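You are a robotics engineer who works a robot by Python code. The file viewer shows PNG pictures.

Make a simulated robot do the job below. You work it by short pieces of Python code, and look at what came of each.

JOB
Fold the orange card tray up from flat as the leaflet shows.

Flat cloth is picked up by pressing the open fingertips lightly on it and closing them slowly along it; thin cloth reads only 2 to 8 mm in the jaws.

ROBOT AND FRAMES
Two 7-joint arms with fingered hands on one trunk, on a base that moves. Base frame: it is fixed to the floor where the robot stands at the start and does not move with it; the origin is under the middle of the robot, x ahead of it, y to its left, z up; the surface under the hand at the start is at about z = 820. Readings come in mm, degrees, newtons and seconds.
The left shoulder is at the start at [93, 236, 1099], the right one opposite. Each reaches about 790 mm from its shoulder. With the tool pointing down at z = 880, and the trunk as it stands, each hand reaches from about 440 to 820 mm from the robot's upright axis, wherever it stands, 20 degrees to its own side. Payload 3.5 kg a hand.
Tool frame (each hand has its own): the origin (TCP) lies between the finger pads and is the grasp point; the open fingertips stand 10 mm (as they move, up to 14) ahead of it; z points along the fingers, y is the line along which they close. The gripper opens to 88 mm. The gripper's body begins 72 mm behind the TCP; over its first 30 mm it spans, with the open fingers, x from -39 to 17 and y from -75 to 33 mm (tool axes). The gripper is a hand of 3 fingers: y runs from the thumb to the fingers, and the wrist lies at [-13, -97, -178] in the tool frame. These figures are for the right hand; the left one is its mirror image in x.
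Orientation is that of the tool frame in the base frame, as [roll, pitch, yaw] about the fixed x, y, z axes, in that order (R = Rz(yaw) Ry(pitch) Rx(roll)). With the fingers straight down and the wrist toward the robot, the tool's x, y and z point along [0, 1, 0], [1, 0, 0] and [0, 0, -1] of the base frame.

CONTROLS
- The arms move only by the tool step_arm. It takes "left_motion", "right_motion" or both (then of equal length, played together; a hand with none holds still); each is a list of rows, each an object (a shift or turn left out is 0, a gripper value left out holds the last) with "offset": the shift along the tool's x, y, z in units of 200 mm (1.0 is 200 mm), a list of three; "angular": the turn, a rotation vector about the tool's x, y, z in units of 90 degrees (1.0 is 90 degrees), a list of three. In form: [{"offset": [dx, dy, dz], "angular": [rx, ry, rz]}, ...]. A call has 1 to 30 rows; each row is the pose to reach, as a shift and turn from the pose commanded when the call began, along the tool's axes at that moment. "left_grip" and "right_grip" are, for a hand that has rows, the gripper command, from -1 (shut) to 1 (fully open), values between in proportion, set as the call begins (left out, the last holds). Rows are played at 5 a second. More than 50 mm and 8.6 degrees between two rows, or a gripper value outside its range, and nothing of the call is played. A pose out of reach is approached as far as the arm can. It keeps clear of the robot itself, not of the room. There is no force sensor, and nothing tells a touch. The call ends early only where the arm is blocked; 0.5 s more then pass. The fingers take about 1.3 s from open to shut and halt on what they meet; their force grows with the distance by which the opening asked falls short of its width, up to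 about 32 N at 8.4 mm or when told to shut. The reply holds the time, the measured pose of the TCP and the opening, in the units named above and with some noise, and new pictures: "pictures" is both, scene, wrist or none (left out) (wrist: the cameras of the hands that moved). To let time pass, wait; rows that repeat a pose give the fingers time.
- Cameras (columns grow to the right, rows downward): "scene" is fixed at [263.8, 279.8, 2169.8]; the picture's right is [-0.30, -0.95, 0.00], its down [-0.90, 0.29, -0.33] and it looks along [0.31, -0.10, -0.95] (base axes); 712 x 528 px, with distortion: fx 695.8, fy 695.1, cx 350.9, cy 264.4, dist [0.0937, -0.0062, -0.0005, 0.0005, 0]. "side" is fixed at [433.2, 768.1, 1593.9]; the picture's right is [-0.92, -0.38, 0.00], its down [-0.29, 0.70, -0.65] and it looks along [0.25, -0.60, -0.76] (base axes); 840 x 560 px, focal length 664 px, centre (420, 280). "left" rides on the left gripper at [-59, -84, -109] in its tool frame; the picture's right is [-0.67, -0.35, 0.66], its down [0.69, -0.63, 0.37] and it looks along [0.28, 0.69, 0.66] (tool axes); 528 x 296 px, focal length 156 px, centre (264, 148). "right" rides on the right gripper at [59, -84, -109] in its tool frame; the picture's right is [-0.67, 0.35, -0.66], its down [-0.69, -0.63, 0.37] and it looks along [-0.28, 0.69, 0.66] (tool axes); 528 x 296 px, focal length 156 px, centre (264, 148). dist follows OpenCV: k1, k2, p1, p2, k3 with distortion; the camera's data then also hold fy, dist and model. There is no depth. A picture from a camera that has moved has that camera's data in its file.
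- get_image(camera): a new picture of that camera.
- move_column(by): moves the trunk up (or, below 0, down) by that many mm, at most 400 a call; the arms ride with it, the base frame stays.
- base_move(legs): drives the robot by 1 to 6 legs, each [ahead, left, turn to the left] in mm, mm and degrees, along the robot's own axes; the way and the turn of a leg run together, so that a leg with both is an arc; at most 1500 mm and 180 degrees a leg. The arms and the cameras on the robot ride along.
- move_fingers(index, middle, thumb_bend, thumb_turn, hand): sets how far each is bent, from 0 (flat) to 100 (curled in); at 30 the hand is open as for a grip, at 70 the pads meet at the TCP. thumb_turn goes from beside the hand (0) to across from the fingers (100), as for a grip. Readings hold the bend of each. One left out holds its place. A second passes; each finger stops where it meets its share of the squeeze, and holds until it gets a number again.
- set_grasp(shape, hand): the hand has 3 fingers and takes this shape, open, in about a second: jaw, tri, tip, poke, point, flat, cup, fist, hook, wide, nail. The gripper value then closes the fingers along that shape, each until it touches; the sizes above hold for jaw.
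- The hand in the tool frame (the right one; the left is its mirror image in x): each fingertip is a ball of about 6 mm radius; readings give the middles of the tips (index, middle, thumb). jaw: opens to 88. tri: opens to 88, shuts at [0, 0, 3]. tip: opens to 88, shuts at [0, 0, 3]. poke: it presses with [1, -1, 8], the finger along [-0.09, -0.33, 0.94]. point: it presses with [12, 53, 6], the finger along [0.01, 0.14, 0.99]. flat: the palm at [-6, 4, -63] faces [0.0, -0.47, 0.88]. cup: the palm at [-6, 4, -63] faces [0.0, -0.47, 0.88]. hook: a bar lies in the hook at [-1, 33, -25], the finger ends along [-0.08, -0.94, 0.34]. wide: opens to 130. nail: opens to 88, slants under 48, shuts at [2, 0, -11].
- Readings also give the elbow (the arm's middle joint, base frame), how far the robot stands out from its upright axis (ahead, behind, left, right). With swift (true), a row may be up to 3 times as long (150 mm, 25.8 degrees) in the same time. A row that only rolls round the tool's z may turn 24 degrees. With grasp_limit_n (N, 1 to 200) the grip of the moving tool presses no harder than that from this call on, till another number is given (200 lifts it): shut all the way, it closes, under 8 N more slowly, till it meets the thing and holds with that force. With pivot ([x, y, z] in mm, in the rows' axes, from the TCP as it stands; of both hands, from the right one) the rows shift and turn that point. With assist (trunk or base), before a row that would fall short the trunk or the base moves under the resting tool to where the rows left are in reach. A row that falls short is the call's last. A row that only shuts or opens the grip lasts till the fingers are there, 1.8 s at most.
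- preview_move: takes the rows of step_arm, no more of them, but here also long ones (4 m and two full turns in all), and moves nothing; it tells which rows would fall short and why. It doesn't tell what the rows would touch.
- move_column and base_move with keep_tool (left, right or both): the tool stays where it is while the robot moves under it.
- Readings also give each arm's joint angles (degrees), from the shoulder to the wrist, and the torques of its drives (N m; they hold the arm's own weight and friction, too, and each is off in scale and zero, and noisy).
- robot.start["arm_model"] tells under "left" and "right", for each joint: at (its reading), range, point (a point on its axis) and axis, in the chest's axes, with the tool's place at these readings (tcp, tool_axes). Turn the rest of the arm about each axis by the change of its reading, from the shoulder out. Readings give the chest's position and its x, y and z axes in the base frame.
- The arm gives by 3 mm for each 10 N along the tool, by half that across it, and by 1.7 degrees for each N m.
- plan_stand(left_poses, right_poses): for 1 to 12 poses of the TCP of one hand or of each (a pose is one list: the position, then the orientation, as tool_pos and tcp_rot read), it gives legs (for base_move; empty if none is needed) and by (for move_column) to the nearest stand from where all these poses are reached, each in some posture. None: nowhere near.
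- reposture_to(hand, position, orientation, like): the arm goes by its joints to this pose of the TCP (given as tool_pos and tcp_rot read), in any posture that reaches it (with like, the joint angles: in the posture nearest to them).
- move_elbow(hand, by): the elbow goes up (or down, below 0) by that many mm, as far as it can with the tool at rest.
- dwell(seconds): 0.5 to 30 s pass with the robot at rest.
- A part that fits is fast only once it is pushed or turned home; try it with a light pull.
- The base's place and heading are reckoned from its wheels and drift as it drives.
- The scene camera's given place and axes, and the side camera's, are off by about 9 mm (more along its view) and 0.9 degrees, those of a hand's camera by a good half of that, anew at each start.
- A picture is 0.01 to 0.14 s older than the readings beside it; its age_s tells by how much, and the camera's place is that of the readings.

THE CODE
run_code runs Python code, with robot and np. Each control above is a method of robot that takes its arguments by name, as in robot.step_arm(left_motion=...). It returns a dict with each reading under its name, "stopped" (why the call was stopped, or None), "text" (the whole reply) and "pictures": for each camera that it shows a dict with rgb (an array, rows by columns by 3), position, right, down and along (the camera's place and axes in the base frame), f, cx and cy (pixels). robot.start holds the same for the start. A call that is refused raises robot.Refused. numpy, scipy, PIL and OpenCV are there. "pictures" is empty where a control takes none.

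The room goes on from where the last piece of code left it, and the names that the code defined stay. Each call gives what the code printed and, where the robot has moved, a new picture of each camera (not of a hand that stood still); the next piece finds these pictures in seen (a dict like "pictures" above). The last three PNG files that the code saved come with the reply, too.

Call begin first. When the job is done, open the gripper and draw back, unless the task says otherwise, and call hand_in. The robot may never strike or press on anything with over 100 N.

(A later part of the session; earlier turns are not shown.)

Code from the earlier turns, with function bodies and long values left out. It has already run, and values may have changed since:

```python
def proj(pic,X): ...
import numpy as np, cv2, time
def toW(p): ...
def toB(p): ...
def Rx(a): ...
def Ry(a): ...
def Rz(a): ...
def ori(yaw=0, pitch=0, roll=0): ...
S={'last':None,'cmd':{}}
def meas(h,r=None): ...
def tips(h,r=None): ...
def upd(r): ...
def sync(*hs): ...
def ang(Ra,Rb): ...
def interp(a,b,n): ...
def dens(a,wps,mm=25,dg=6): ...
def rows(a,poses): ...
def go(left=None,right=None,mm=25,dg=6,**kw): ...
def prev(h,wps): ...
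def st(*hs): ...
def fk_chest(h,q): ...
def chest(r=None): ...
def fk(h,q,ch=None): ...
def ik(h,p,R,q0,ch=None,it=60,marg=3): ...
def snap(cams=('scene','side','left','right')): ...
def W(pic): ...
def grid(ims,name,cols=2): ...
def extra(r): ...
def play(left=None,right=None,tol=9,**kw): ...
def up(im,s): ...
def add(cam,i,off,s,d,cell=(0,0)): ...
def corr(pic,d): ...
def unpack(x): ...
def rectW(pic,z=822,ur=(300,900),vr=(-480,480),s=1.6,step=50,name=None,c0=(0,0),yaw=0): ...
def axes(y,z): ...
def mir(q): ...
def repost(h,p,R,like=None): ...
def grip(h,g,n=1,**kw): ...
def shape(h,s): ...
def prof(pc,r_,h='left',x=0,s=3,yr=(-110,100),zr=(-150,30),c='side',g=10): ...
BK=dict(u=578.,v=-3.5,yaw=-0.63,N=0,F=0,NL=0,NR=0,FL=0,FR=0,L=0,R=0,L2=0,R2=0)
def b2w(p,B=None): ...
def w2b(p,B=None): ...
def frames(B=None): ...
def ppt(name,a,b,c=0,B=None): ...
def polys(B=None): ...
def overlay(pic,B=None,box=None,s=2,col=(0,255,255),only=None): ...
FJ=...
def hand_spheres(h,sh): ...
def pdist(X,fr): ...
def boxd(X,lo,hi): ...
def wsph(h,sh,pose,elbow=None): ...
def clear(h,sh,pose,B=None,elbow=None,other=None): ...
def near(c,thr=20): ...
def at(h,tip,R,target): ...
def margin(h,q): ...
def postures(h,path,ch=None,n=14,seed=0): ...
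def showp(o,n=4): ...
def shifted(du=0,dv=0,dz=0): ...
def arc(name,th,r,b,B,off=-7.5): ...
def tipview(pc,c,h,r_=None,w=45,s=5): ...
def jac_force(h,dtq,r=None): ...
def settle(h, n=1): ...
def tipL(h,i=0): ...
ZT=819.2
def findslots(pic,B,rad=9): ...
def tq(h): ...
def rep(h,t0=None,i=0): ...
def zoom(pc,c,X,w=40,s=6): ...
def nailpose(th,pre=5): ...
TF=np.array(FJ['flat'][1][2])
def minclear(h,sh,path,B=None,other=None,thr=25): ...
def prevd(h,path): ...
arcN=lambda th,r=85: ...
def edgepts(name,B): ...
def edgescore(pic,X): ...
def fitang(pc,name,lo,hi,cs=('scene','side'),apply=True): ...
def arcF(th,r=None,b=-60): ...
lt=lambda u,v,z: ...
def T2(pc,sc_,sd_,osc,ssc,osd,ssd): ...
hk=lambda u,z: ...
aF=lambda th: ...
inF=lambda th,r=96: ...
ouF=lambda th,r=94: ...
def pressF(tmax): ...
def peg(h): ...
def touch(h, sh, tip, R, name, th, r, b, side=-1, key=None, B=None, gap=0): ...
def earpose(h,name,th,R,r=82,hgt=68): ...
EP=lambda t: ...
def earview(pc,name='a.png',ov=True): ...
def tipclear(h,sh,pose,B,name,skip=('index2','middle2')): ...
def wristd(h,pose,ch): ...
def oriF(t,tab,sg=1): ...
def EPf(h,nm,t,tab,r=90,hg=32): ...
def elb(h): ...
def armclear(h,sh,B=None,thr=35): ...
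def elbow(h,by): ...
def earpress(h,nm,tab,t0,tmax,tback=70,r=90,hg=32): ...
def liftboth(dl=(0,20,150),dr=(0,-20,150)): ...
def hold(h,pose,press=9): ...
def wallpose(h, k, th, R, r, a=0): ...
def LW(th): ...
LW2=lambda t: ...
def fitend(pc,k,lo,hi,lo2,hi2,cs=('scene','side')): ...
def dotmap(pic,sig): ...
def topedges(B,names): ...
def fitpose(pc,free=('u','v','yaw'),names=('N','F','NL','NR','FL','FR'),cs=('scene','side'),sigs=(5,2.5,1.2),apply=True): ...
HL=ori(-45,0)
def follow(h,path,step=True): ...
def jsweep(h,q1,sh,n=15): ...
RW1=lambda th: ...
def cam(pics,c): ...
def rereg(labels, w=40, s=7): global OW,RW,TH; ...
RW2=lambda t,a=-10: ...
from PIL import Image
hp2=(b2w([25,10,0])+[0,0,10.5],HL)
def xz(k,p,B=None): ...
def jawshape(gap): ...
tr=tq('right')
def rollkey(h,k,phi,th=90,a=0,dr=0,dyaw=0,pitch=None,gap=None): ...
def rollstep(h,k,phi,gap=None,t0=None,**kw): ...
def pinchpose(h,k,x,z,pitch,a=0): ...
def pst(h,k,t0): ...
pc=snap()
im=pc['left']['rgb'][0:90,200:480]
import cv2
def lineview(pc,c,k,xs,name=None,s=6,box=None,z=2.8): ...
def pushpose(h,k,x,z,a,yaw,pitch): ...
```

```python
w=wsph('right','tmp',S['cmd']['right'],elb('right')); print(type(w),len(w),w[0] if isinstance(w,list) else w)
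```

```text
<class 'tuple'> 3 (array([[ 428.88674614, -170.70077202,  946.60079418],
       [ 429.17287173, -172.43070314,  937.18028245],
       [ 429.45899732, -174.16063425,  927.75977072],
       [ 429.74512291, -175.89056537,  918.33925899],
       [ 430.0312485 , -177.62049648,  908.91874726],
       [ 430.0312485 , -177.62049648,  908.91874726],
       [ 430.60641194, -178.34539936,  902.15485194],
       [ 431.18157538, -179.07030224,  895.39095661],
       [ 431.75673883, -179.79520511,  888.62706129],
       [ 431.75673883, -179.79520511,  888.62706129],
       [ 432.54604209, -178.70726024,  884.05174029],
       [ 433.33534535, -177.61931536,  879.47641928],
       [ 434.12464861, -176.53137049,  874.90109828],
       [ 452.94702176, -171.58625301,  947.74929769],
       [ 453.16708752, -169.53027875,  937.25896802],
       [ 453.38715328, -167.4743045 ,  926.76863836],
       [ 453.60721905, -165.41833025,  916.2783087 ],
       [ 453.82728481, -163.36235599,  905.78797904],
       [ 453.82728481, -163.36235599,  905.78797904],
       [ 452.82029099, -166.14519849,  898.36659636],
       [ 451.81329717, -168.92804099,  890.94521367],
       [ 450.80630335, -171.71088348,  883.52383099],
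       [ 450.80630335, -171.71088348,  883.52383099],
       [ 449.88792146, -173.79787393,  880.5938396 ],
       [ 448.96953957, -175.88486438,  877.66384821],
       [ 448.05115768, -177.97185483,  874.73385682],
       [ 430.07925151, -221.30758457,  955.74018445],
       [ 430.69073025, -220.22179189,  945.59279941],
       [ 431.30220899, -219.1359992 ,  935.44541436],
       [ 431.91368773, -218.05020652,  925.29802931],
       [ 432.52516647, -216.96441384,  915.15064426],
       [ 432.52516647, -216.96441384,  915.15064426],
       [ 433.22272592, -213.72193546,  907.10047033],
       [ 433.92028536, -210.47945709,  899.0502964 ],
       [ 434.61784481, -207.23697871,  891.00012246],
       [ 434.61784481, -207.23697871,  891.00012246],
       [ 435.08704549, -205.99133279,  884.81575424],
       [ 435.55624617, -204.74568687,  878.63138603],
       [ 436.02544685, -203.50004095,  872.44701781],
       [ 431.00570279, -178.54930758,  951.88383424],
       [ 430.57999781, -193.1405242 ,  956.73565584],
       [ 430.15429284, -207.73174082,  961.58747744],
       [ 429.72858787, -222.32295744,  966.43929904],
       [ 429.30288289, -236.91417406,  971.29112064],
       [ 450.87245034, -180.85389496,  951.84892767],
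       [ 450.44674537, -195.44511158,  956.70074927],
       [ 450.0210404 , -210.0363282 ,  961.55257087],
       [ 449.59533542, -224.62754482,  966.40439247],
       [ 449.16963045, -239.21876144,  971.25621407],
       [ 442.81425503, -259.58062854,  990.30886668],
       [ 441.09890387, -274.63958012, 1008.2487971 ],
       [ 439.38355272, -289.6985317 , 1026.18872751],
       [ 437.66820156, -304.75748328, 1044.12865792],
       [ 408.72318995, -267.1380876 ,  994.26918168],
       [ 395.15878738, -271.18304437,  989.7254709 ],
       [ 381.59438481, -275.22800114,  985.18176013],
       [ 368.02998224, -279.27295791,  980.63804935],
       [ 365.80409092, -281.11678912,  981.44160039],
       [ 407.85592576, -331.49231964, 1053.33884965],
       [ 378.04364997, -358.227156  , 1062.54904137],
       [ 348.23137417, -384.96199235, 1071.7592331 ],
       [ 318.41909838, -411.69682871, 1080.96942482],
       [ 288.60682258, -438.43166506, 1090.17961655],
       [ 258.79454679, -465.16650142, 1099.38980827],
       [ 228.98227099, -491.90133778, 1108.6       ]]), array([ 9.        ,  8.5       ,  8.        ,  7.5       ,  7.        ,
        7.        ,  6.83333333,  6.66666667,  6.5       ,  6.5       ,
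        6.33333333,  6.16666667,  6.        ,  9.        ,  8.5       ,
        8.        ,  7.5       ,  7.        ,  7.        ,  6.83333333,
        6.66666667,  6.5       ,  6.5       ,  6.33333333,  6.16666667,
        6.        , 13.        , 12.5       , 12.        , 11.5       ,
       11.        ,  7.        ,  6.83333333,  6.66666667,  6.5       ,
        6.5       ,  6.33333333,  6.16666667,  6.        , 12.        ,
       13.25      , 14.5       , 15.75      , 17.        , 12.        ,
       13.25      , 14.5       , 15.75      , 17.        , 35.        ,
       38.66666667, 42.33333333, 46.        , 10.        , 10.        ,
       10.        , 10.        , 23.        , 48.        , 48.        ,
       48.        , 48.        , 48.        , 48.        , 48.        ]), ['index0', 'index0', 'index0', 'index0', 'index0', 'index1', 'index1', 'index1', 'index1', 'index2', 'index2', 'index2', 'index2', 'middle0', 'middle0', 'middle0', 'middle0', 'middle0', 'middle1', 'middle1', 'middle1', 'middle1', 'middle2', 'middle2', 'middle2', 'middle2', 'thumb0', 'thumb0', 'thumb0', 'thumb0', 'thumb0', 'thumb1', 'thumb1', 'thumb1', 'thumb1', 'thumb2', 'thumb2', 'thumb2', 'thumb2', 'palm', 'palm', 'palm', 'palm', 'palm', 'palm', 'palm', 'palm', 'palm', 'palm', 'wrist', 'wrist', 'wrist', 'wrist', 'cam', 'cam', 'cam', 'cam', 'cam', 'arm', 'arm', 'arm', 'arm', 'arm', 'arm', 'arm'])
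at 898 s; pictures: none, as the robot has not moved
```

```python
def hh(h,sh,ps,el,osh='tmp'):
    o='left' if h=='right' else 'right'
    A=wsph(h,sh,ps,el); Bq=wsph(o,osh,S['cmd'][o],elb(o))
    D=np.linalg.norm(A[0][:,None]-Bq[0][None],axis=2)-A[1][:,None]-Bq[1][None]
    i,j=np.unravel_index(D.argmin(),D.shape); return round(D.min(),1),A[2][i],Bq[2][j]
qL=np.array(S['last']['left_joint angles'])
for yaw,pt,a in [(-80,0,35),(-80,-5,35),(-85,-5,25),(-85,-8,25),(-80,-8,40)]:
  for x in (60,28,14):
    ps=pushpose('left','R',x,16,a,yaw,pt)
    res=ik('left',ps[0],ps[1],qL); el=res[2][3]
    c=clear('left','flat',ps,BK,elbow=el)
    print(yaw,pt,a,x,{k:v for k,v in near(c,60).items() if k in('N','L','L2','NL','F')},el.round(),hh('left','flat',ps,el))
```

```text
-80 0 35 60 {'N': (11.0, 'arm'), 'NL': (38.8, 'arm')} [222. 211. 976.] (np.float64(43.7), 'index2', 'middle2')
-80 0 35 28 {'N': (9.6, 'arm'), 'NL': (50.4, 'arm')} [228. 191. 976.] (np.float64(21.7), 'index1', 'middle2')
-80 0 35 14 {'N': (9.3, 'arm'), 'NL': (56.5, 'arm')} [230. 182. 977.] (np.float64(11.7), 'index1', 'middle2')
-80 -5 35 60 {'N': (23.1, 'arm'), 'NL': (50.1, 'arm')} [230. 204. 990.] (np.float64(43.0), 'index2', 'middle2')
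-80 -5 35 28 {'N': (22.8, 'arm')} [236. 183. 991.] (np.float64(19.0), 'index1', 'middle2')
-80 -5 35 14 {'N': (23.0, 'arm')} [238. 174. 991.] (np.float64(8.4), 'index0', 'middle2')
-85 -5 25 60 {'N': (23.0, 'arm'), 'NL': (49.8, 'arm')} [231. 201. 991.] (np.float64(43.5), 'index2', 'middle2')
-85 -5 25 28 {'N': (22.8, 'arm')} [236. 181. 991.] (np.float64(20.2), 'index1', 'middle2')
-85 -5 25 14 {'N': (22.9, 'arm')} [238. 171. 992.] (np.float64(9.8), 'index1', 'middle2')
-85 -8 25 60 {'N': (30.8, 'arm'), 'NL': (56.9, 'arm')} [236. 196. 999.] (np.float64(43.0), 'index2', 'middle2')
-85 -8 25 28 {'N': (31.0, 'arm')} [ 241.  175. 1000.] (np.float64(18.6), 'index1', 'middle2')
-85 -8 25 14 {'N': (31.3, 'arm')} [ 243.  165. 1000.] (np.float64(7.8), 'index1', 'middle2')
-80 -8 40 60 {'N': (31.2, 'arm'), 'NL': (58.4, 'arm')} [ 237.  194. 1000.] (np.float64(43.1), 'index2', 'middle1')
-80 -8 40 28 {'N': (31.8, 'arm')} [ 242.  173. 1001.] (np.float64(17.8), 'index0', 'middle1')
-80 -8 40 14 {'N': (32.0, 'arm')} [ 243.  163. 1002.] (np.float64(6.7), 'index0', 'middle1')
at 898 s; pictures: none, as the robot has not moved
```

```python
go(right=pinchpose('right','R',7.5,55.5,3),mm=3,dg=2)
go(left=[(hp2[0]+[0,0,12],HL)],mm=5,tol=15)
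go(left=[(hp2[0]+[0,0,40],HL)],mm=15)
shape('left','flat'); settle('left')
pA=pushpose('left','R',60,40,30,-85,-6); pB=pushpose('left','R',42,16,30,-85,-6)
print(minclear('left','flat',dens(S['cmd']['left'],[pA,pB]),BK)); print(prevd('left',[pA,pB,pushpose('left','R',10,16,30,-85,-6)]))
print(go(left=[pA],mm=15)); print(armclear('left','flat'),elb('left').round())
pc=snap(); fitpose(pc); pst('right','R',tr)
pB=pushpose('left','R',42,16,30,-85,-6)
print(go(left=[pB],mm=10)); settle('left'); tl2=tq('left'); pst('left','R',tl2); print(armclear('left','flat'))
```

```text
{'base': (7.2, 'middle2'), 'table': (10.0, 'middle2'), 'R2': (15.3, 'middle2')}
every row is in reach
True
{'base': (33.5, 'middle2')} [ 237.  201. 1004.]
{'u': 465.7, 'v': -6.6, 'yaw': -5.6} 9.94
open 17.3 tips [[19.4, 55.3], [20.5, 55.7], [-3.6, 54.1]] dtq [ 1.9  -7.37 -1.06 -1.65 -0.56 -0.31 -0.03] bend [67.0, 66.0, 62.0, 100.0]
True
open 0.2 tips [[48.8, 22.1], [45.3, 16.1], [75.9, 43.2]] dtq [ 0.01  0.17  0.03 -0.09  0.    0.   -0.01] bend [0.0, 0.0, 70.0, 0.0]
{'base': (8.4, 'middle2'), 'N': (25.7, 'arm'), 'FR': (27.2, 'middle2'), 'R2': (17.7, 'middle2'), 'table': (11.2, 'middle2')}
at 914 s; pictures: scene, left, side
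```

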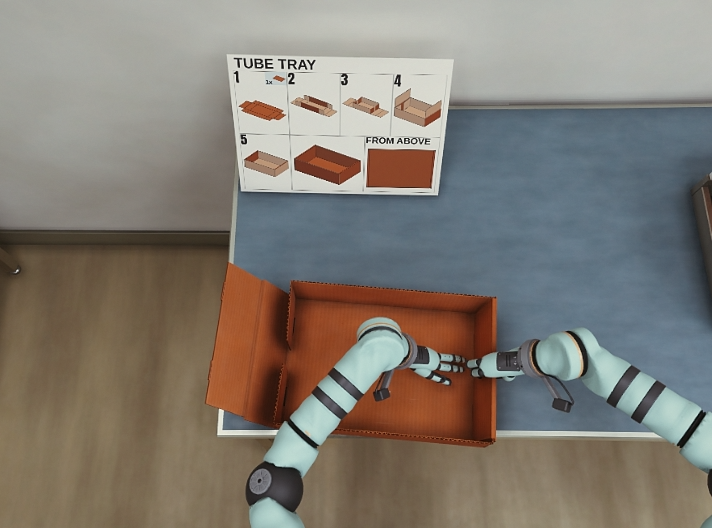

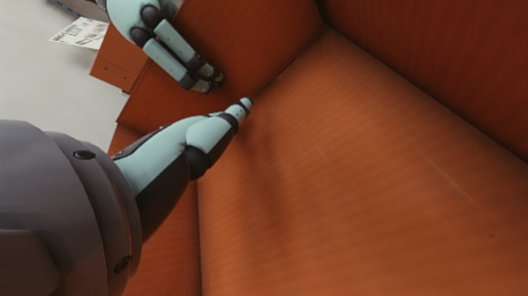

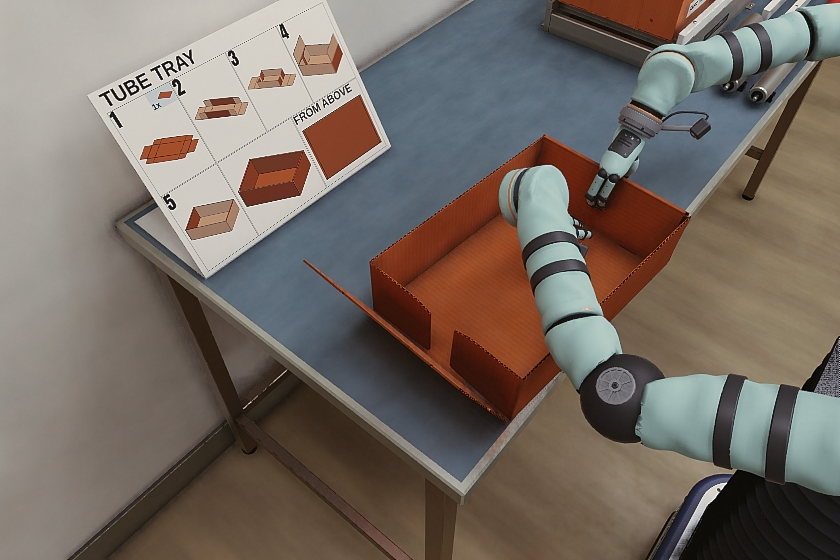

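```python
pc=snap(); fitpose(pc)
print('thumb a',[w2b(np.array(t)).round(1) for t in tips('right')])
qL=np.array(S['last']['left_joint angles'])
for yaw,pt,a in [(-90,-6,0),(-90,-2,0),(-88,-3,5)]:
  for x in (28,14,6):
    ps=pushpose('left','R',x,14,a,yaw,pt)
    res=ik('left',ps[0],ps[1],qL); el=res[2][3]
    c=clear('left','flat',ps,BK,elbow=el)
    print(yaw,pt,a,x,{k:v for k,v in near(c,60).items() if k in('N','L','L2','NL','F','base')},el.round(),hh('left','flat',ps,el))
```

```text
{'u': 465.8, 'v': -6.6, 'yaw': -5.6} 10.01
thumb a [array([  -6.8, -175.5,   53.9]), array([   5.7, -173.4,   53.5]), array([  -3.9, -197.7,   52.9])]
-90 -6 0 28 {'base': (5.2, 'middle2'), 'N': (21.0, 'arm'), 'NL': (58.1, 'arm')} [237. 185. 986.] (np.float64(20.6), 'middle1', 'middle2')
-90 -6 0 14 {'base': (5.2, 'middle2'), 'N': (21.1, 'arm')} [239. 175. 987.] (np.float64(10.5), 'middle1', 'middle2')
-90 -6 0 6 {'base': (5.2, 'middle2'), 'N': (21.3, 'arm')} [241. 170. 988.] (np.float64(4.7), 'middle0', 'middle2')
-90 -2 0 28 {'base': (5.2, 'middle2'), 'N': (10.6, 'arm'), 'NL': (49.3, 'arm')} [231. 190. 975.] (np.float64(22.3), 'middle1', 'middle2')
-90 -2 0 14 {'base': (5.2, 'middle2'), 'N': (10.4, 'arm'), 'NL': (55.4, 'arm')} [233. 181. 976.] (np.float64(12.7), 'middle1', 'middle2')
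-90 -2 0 6 {'base': (5.2, 'middle2'), 'N': (10.4, 'arm'), 'NL': (59.4, 'arm')} [235. 175. 976.] (np.float64(7.5), 'middle0', 'middle2')
-88 -3 5 28 {'base': (5.2, 'middle2'), 'N': (13.4, 'arm'), 'NL': (51.3, 'arm')} [232. 190. 978.] (np.float64(21.8), 'middle1', 'middle2')
-88 -3 5 14 {'base': (5.2, 'middle2'), 'N': (13.3, 'arm'), 'NL': (57.5, 'arm')} [235. 181. 979.] (np.float64(12.0), 'middle1', 'middle2')
-88 -3 5 6 {'base': (5.2, 'middle2'), 'N': (13.4, 'arm')} [236. 175. 979.] (np.float64(6.5), 'middle0', 'middle2')
at 914 s; pictures: none, as the robot has not moved
```

```python
PP=lambda x: pushpose('left','R',x,15,1,-89,-5)
go(left=[PP(42)],mm=10); settle('left'); tl2=tq('left'); tr2=tq('right')
def pushstep(x):
    ok=go(left=[PP(x)],mm=4); settle('left')
    r=S['last']
    print(x,ok,'Ltips',[xz('R',np.array(t)).round(1).tolist() for t in tips('left')[:2]],'Lbend',r['left_bend'][:2],'Ropen',r['right_opening'],'Rtips',[xz('R',np.array(t)).round(1).tolist() for t in tips('right')])
    rep('left',tl2,1)
for x in (31,27,24,21,18):
    pushstep(x)
pc=snap(); fitpose(pc,apply=False)
lineview(pc,'left','R',(8.9,20),'b.png',s=5,box=(180,0,400,180))
```

```text
31 True Ltips [[38.2, 18.9], [33.2, 13.0]] Lbend [0.0, 0.0] Ropen 15.0 Rtips [[17.3, 53.9], [18.6, 55.4], [-6.8, 53.8]]
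left err [ 0.  0. -0.] tip [ 451.  -166.1  832.2] ft [9.8, 89.2, -15.5] F [-0.5  0.4  0.2] dtq [ 0.08 -0.01  0.    0.01]
27 True Ltips [[32.6, 20.9], [28.2, 14.8]] Lbend [0.0, 1.0] Ropen 15.0 Rtips [[17.5, 54.4], [18.6, 55.4], [-6.8, 53.8]]
left err [-0.1  0.   0.1] tip [ 451.1 -171.2  834. ] ft [9.0, 88.6, -15.2] F [-1.8  0.5  0.6] dtq [ 0.47  0.16  0.09 -0.04]
24 True Ltips [[31.0, 20.4], [27.3, 18.3]] Lbend [0.0, 1.0] Ropen 15.1 Rtips [[18.8, 54.7], [19.2, 55.6], [-5.5, 54.2]]
left err [-0.  -0.  -0.3] tip [ 450.7 -172.1  837.5] ft [9.6, 87.5, -19.2] F [-0.1 -4.6  1. ] dtq [1.09 0.6  0.58 0.04]
21 True Ltips [[29.5, 20.9], [24.7, 15.9]] Lbend [0.0, 0.0] Ropen 15.0 Rtips [[16.6, 55.4], [17.2, 55.9], [-6.2, 53.8]]
left err [-0.5  0.9  0.1] tip [ 450.4 -174.7  835.1] ft [9.3, 88.9, -16.3] F [  0.5 -10.2  -3.5] dtq [1.64 0.67 1.1  0.12]
18 True Ltips [[22.7, 18.6], [17.3, 13.7]] Lbend [0.0, 1.0] Ropen 14.1 Rtips [[12.2, 55.8], [13.1, 57.5], [-10.3, 54.9]]
left err [ 0.7 -0.5 -0.4] tip [ 450.1 -182.1  832.9] ft [8.3, 89.4, -16.5] F [ -2.4 -11.9  -4.3] dtq [ 2.57  1.19  1.47 -0.01]
{'u': 465.4, 'v': -11.8, 'yaw': -5.8} 10.03
at 929 s; pictures: scene, right, left, side, b.png
```

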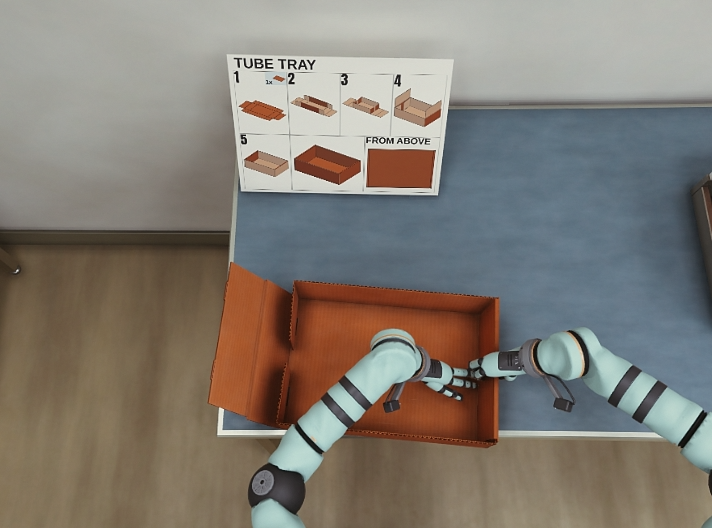

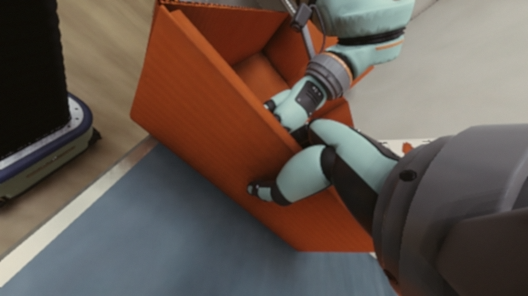

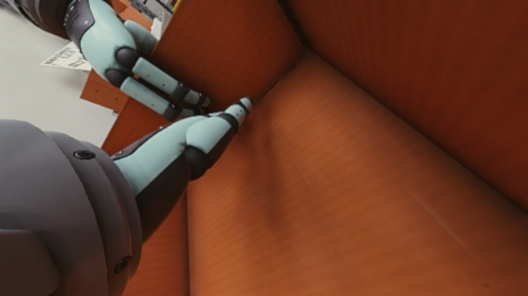

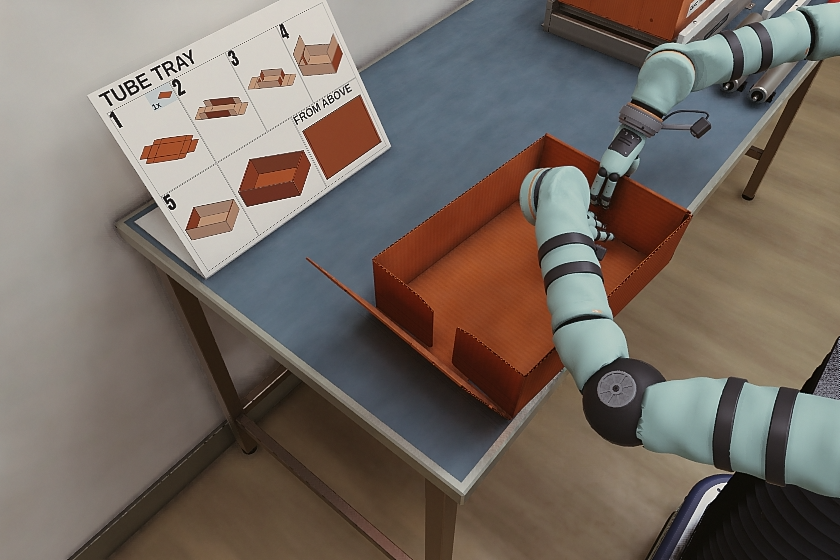

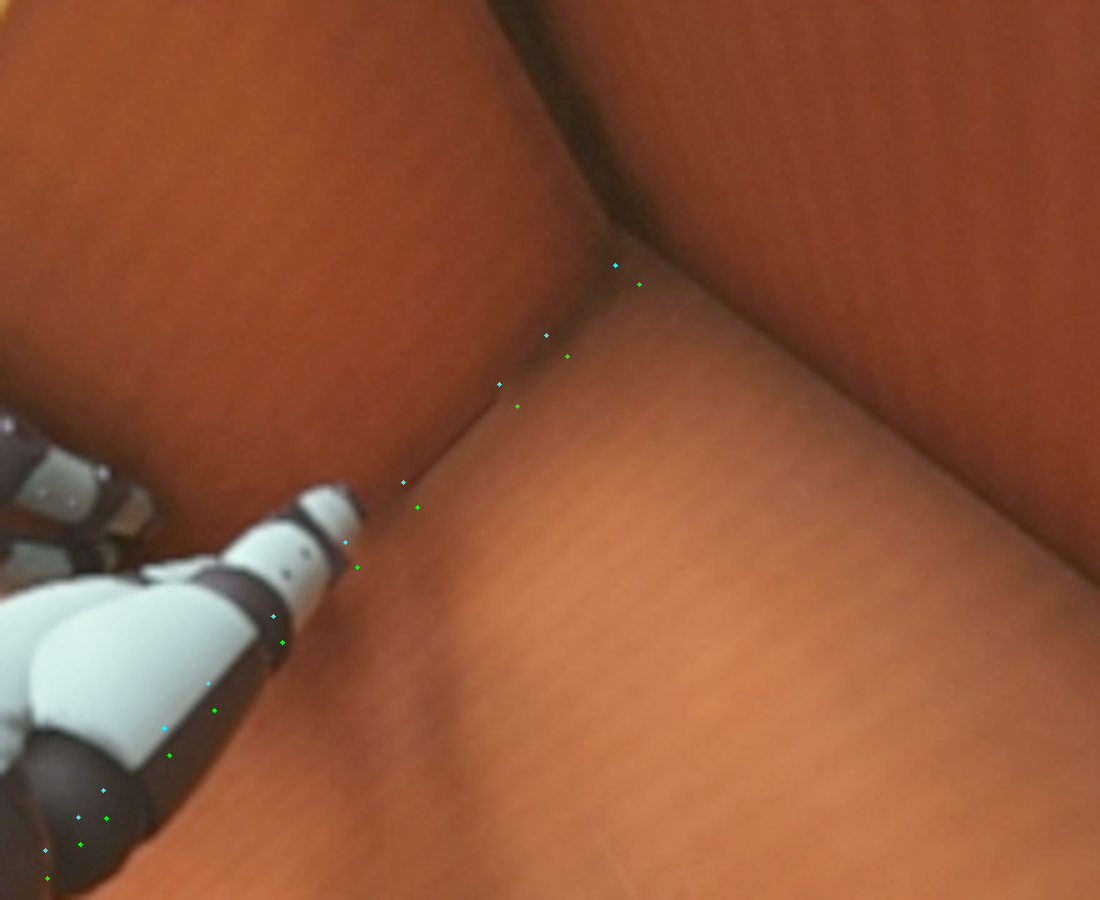

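```python
fitpose(pc)
grip('right',-1,n=3); settle('right')
def both():
    r=S['last']
    print('Ltips',[xz('R',np.array(t)).round(1).tolist() for t in tips('left')[:2]],'Lbend',r['left_bend'][:2],'Ropen',r['right_opening'],'Rtips',[xz('R',np.array(t)).round(1).tolist() for t in tips('right')],'Rbend',r['right_bend'])
    rep('left',tl2,1)
both()
pc=snap(); fitpose(pc); both()
lineview(pc,'left','R',(8.9,20),'b.png',s=5,box=(180,0,400,180))
lineview(pc,'side','R',(8.9,20),'a.png',s=8)
```

```text
{'u': 465.4, 'v': -11.8, 'yaw': -5.8} 10.03
Ltips [[26.9, 17.6], [21.5, 12.9]] Lbend [0.0, 0.0] Ropen 7.9 Rtips [[16.8, 54.7], [17.4, 55.5], [1.2, 54.1]] Rbend [70.0, 70.0, 66.0, 100.0]
left err [ 0.2 -1.4 -0.7] tip [ 450.2 -183.1  832.1] ft [9.0, 89.5, -16.8] F [-0.4 -7.  -1. ] dtq [1.46 0.73 0.91 0.01]
{'u': 466.3, 'v': -6.1, 'yaw': -6.1} 10.15
Ltips [[21.0, 17.6], [15.7, 12.9]] Lbend [0.0, 0.0] Ropen 7.9 Rtips [[10.9, 54.7], [11.6, 55.5], [-4.6, 54.1]] Rbend [70.0, 70.0, 66.0, 100.0]
left err [ 0.2 -1.4 -0.7] tip [ 450.2 -183.1  832.1] ft [9.0, 89.5, -16.8] F [-0.4 -7.  -1. ] dtq [1.46 0.73 0.91 0.01]
at 931 s; pictures: scene, right, side, b.png, a.png
```

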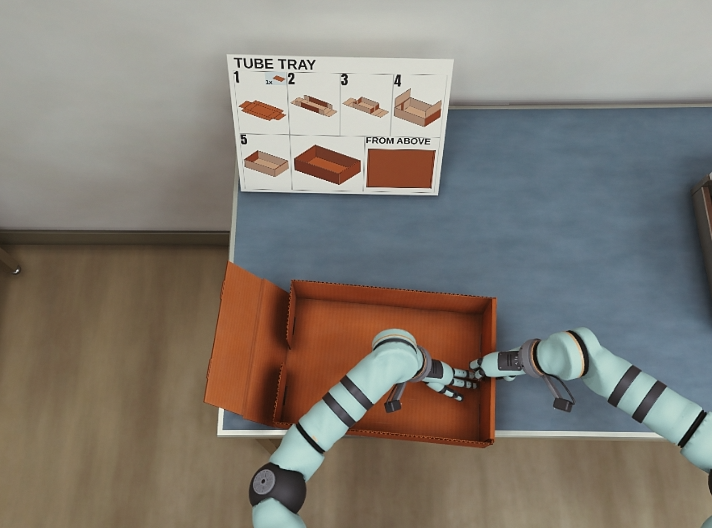

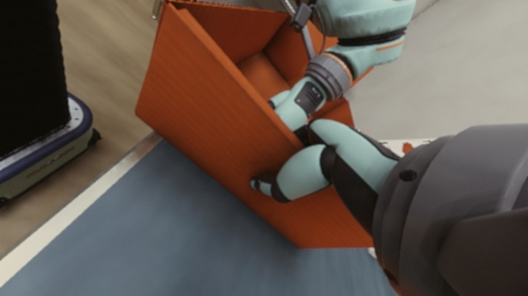

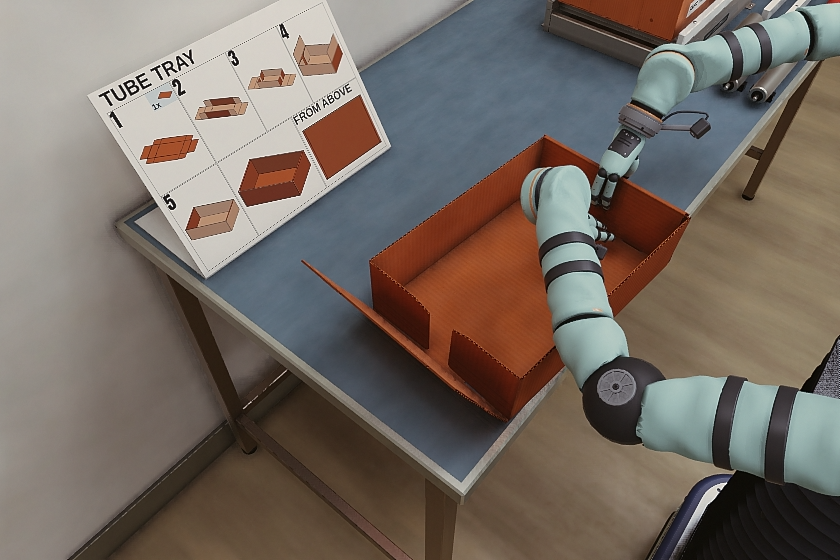

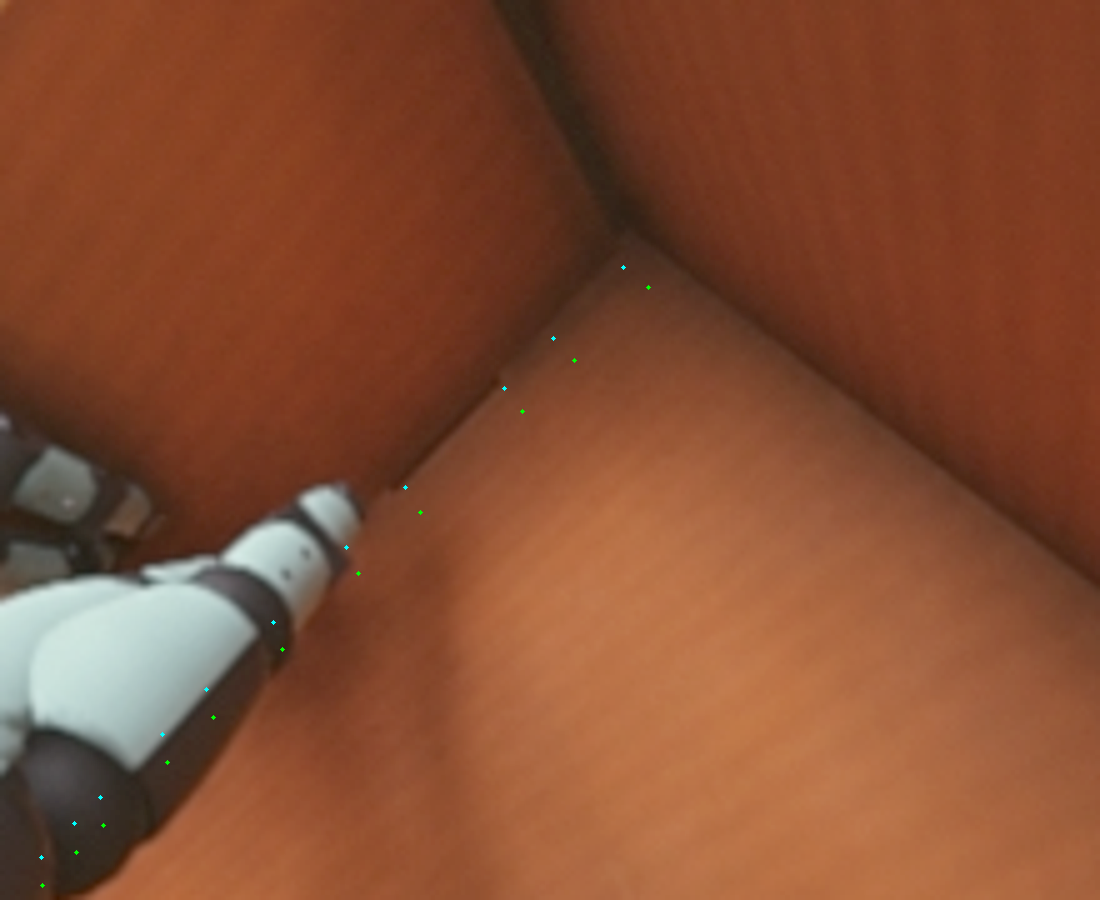

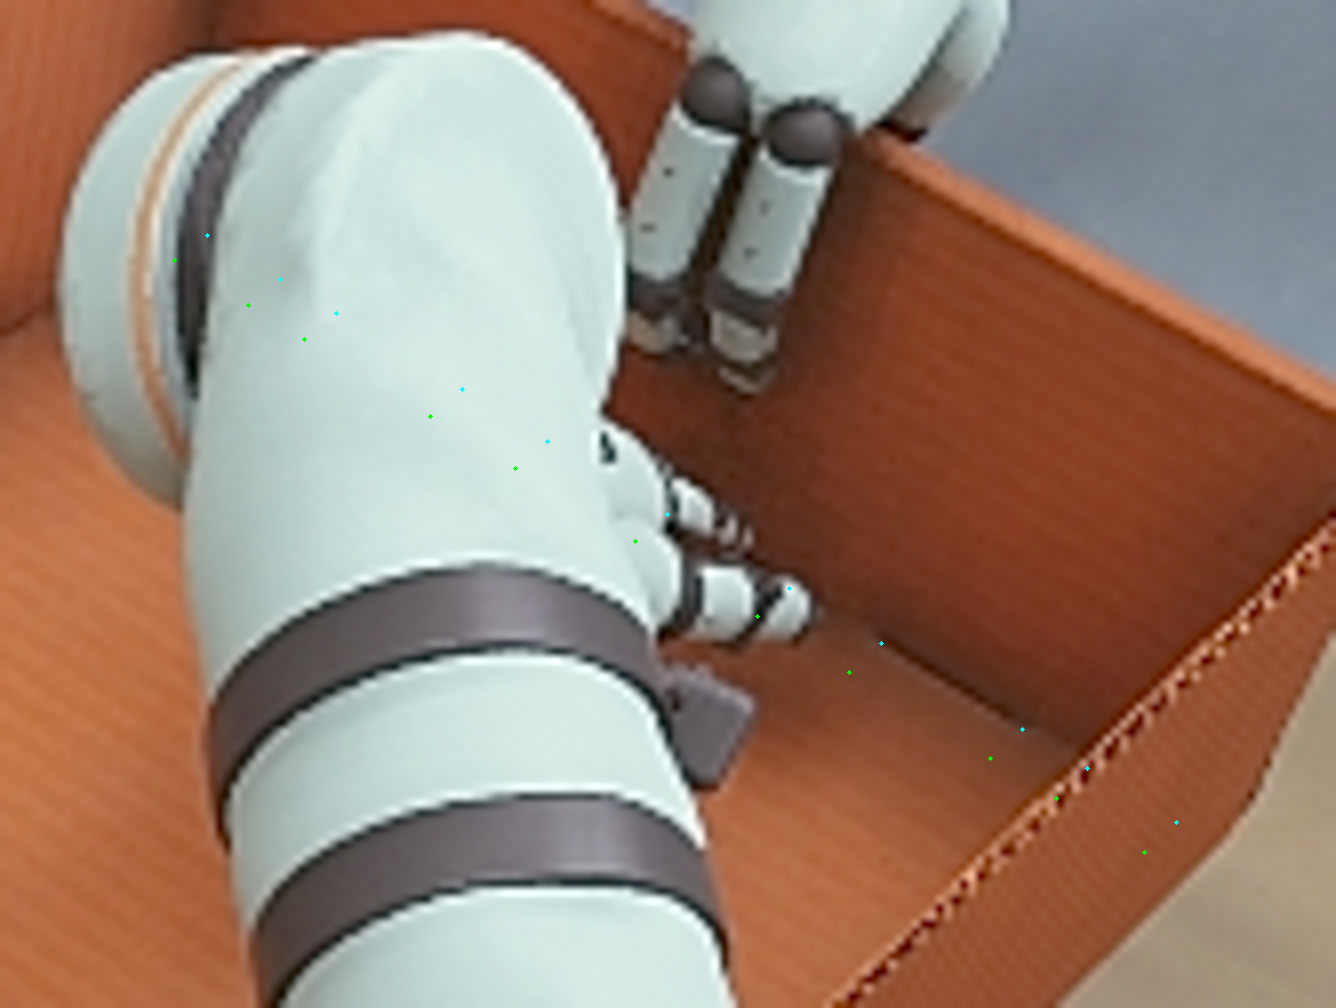

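```python
p,R=S['cmd']['left']; d=b2w([0,-1,0])-b2w([0,0,0])
for s in (2,4):
    go(left=(p+d*s,R),mm=4); settle('left'); both()
go(left=[(p-d*30,R),(p-d*60+[0,0,10],R)],mm=10); settle('left'); both()
pc=snap(); fitpose(pc)
lineview(pc,'left','R',(8.9,),'b.png',s=4,box=(120,0,400,200))
lineview(pc,'side','R',(8.9,),'a.png',s=8)
```

```text
Ltips [[17.8, 19.0], [14.0, 14.3]] Lbend [0.0, 1.0] Ropen 7.1 Rtips [[10.4, 55.0], [10.1, 55.1], [-5.2, 54.5]] Rbend [70.0, 70.0, 66.0, 100.0]
left err [-0.1 -0.3 -0. ] tip [ 450.5 -184.9  833.5] ft [9.7, 88.1, -16.6] F [-0.9 -7.6 -3.3] dtq [ 1.31  0.64  0.63 -0.01]
Ltips [[18.3, 18.6], [13.9, 13.3]] Lbend [0.0, 0.0] Ropen 7.4 Rtips [[10.7, 54.3], [9.7, 55.1], [-5.0, 54.5]] Rbend [70.0, 70.0, 66.0, 100.0]
left err [ 0.1  0.  -0. ] tip [ 450.6 -185.   832.5] ft [9.6, 88.8, -16.1] F [-3.1 -6.4 -1. ] dtq [ 1.95  0.92  0.81 -0.05]
Ltips [[82.3, 29.0], [77.8, 23.7]] Lbend [0.0, 0.0] Ropen 7.4 Rtips [[12.8, 53.9], [13.4, 55.1], [-3.0, 54.3]] Rbend [70.0, 70.0, 66.0, 100.0]
left err [ 0.  0. -0.] tip [ 455.9 -121.3  842.9] ft [9.6, 88.8, -16.1] F [-0.6  1.8  0.7] dtq [-0.2   0.   -0.02  0.01]
{'u': 466.2, 'v': -3.5, 'yaw': -6.1} 10.03
at 939 s; pictures: scene, left, side, b.png, a.png
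```

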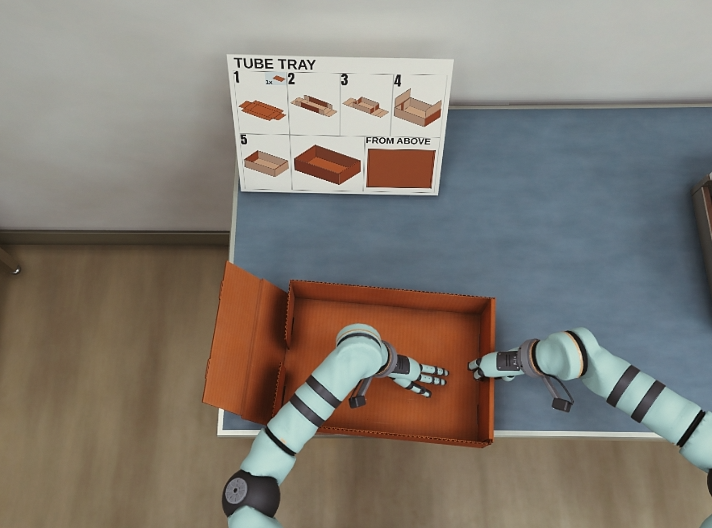

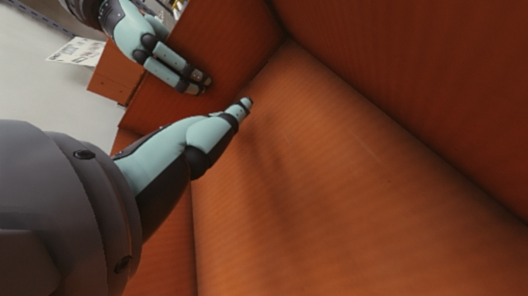

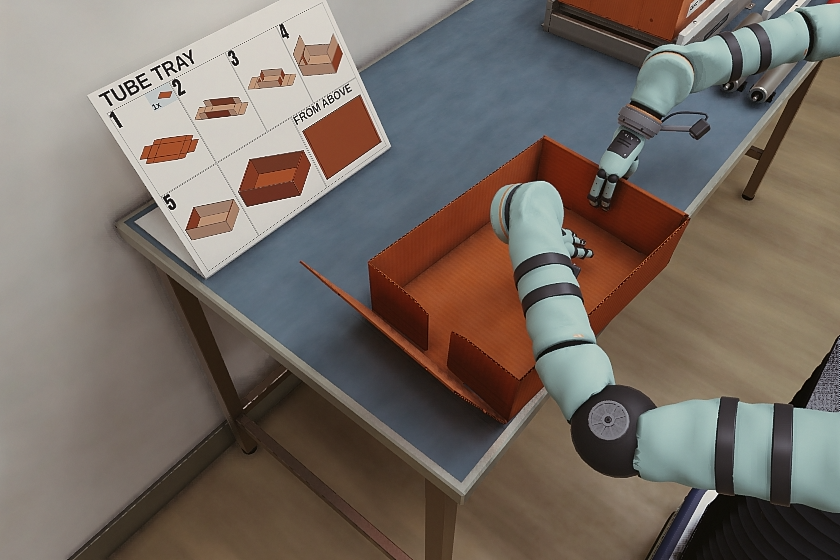

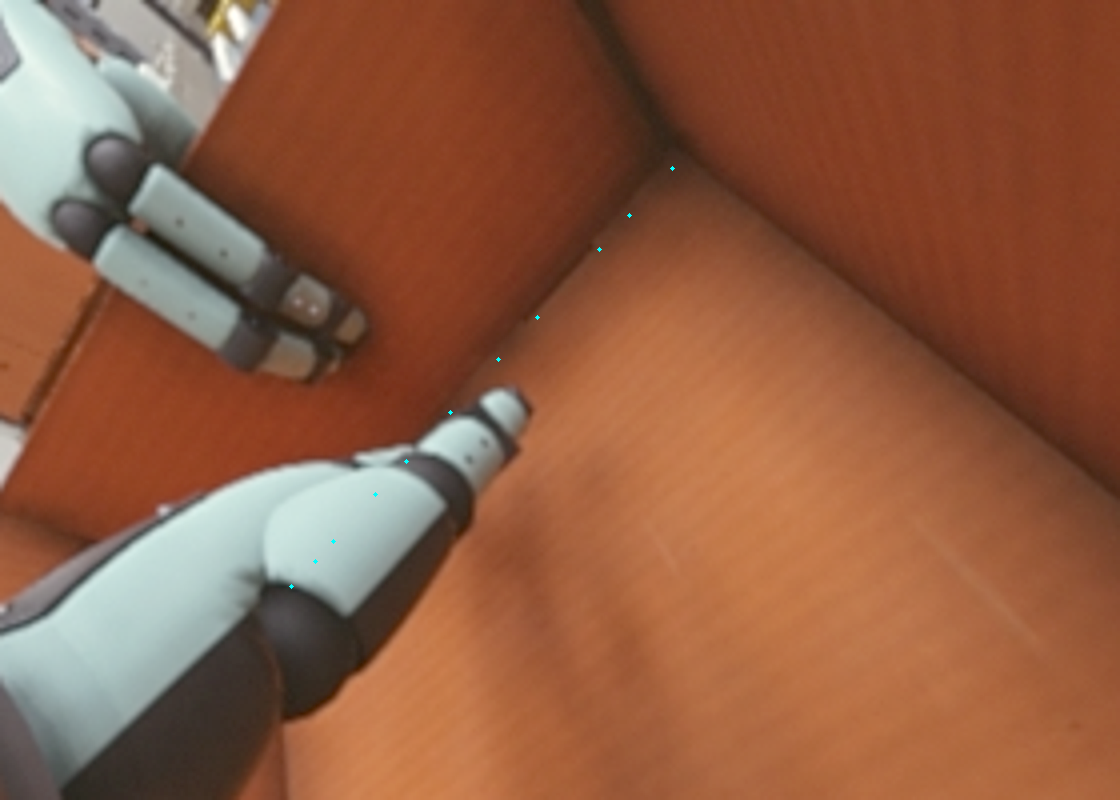

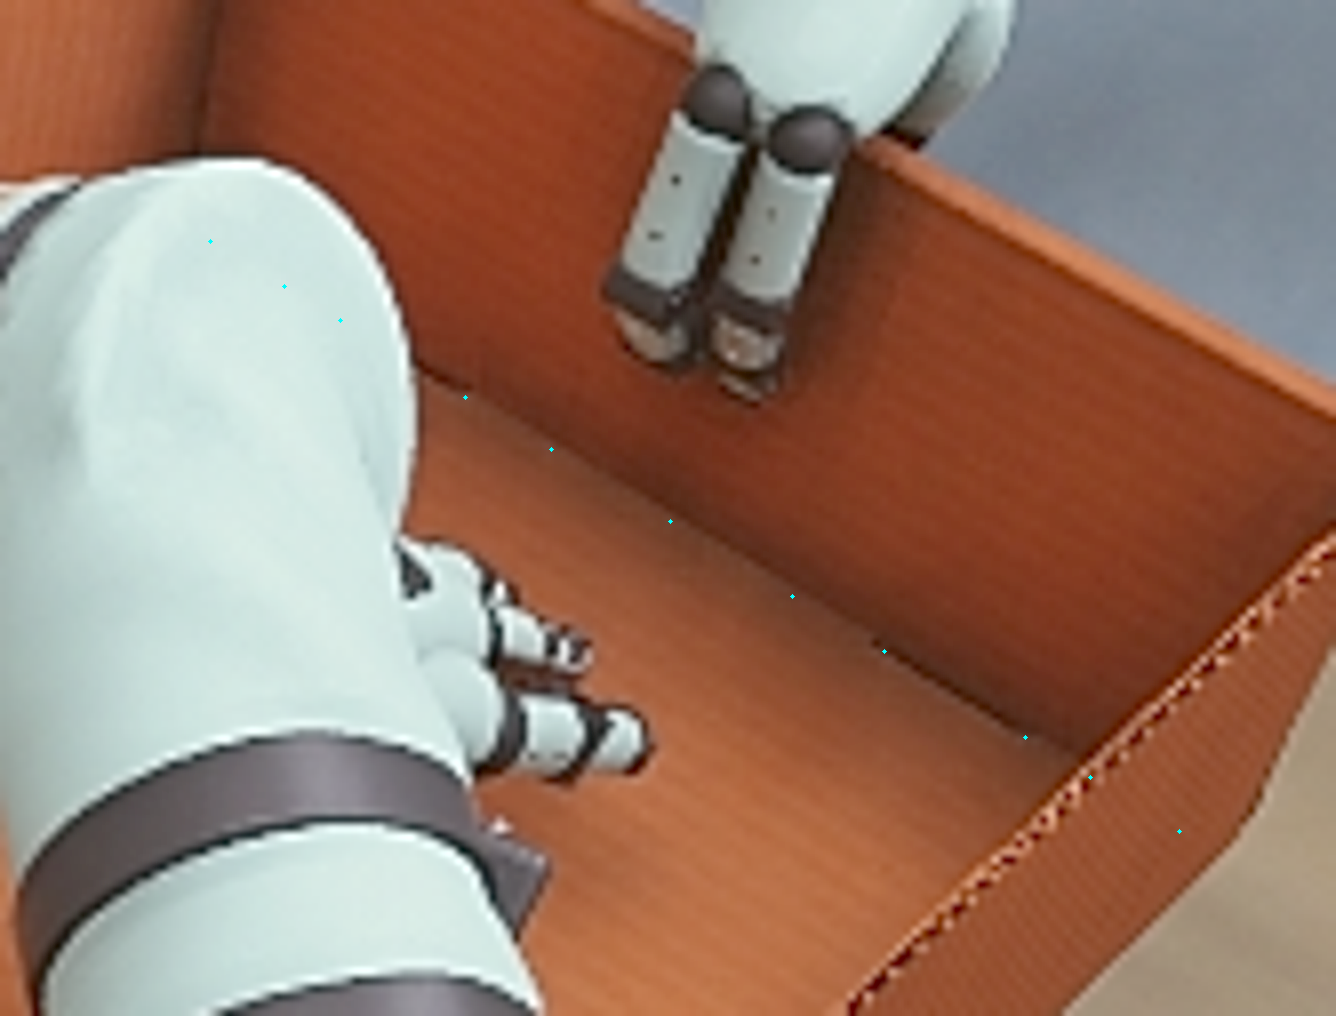

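```python
grip('right',14/44-1,n=3); settle('right'); both()
grip('right',30/44-1,n=3); settle('right'); both()
upd(robot.dwell(seconds=2))
pc=snap(); fitpose(pc)
BK['R2']=180
lineview(pc,'left','R',(8.9,),'b.png',s=4,box=(120,0,400,200))
lineview(pc,'side','R',(8.9,),'a.png',s=8)
earview(pc,'c.png')
```

```text
Ltips [[79.7, 29.0], [75.2, 23.7]] Lbend [0.0, 0.0] Ropen 14.6 Rtips [[17.0, 52.5], [16.3, 53.2], [-11.2, 53.0]] Rbend [63.0, 64.0, 63.0, 100.0]
left err [ 0.  0. -0.] tip [ 455.9 -121.3  842.9] ft [9.6, 88.8, -16.1] F [-0.7  1.8  0.7] dtq [-0.15 -0.02 -0.02  0.02]
Ltips [[79.8, 29.0], [75.3, 23.7]] Lbend [0.0, 0.0] Ropen 30.0 Rtips [[23.4, 53.7], [24.4, 54.2], [-19.6, 53.3]] Rbend [56.0, 56.0, 56.0, 100.0]
left err [-0.   0.1 -0. ] tip [ 455.8 -121.2  842.9] ft [9.6, 88.8, -16.1] F [-0.6  1.7  0.4] dtq [-0.23  0.01 -0.01 -0.01]
{'u': 465.7, 'v': -3.3, 'yaw': -6.2} 10.06
at 947 s; pictures: scene, right, side, b.png, a.png, c.png
```

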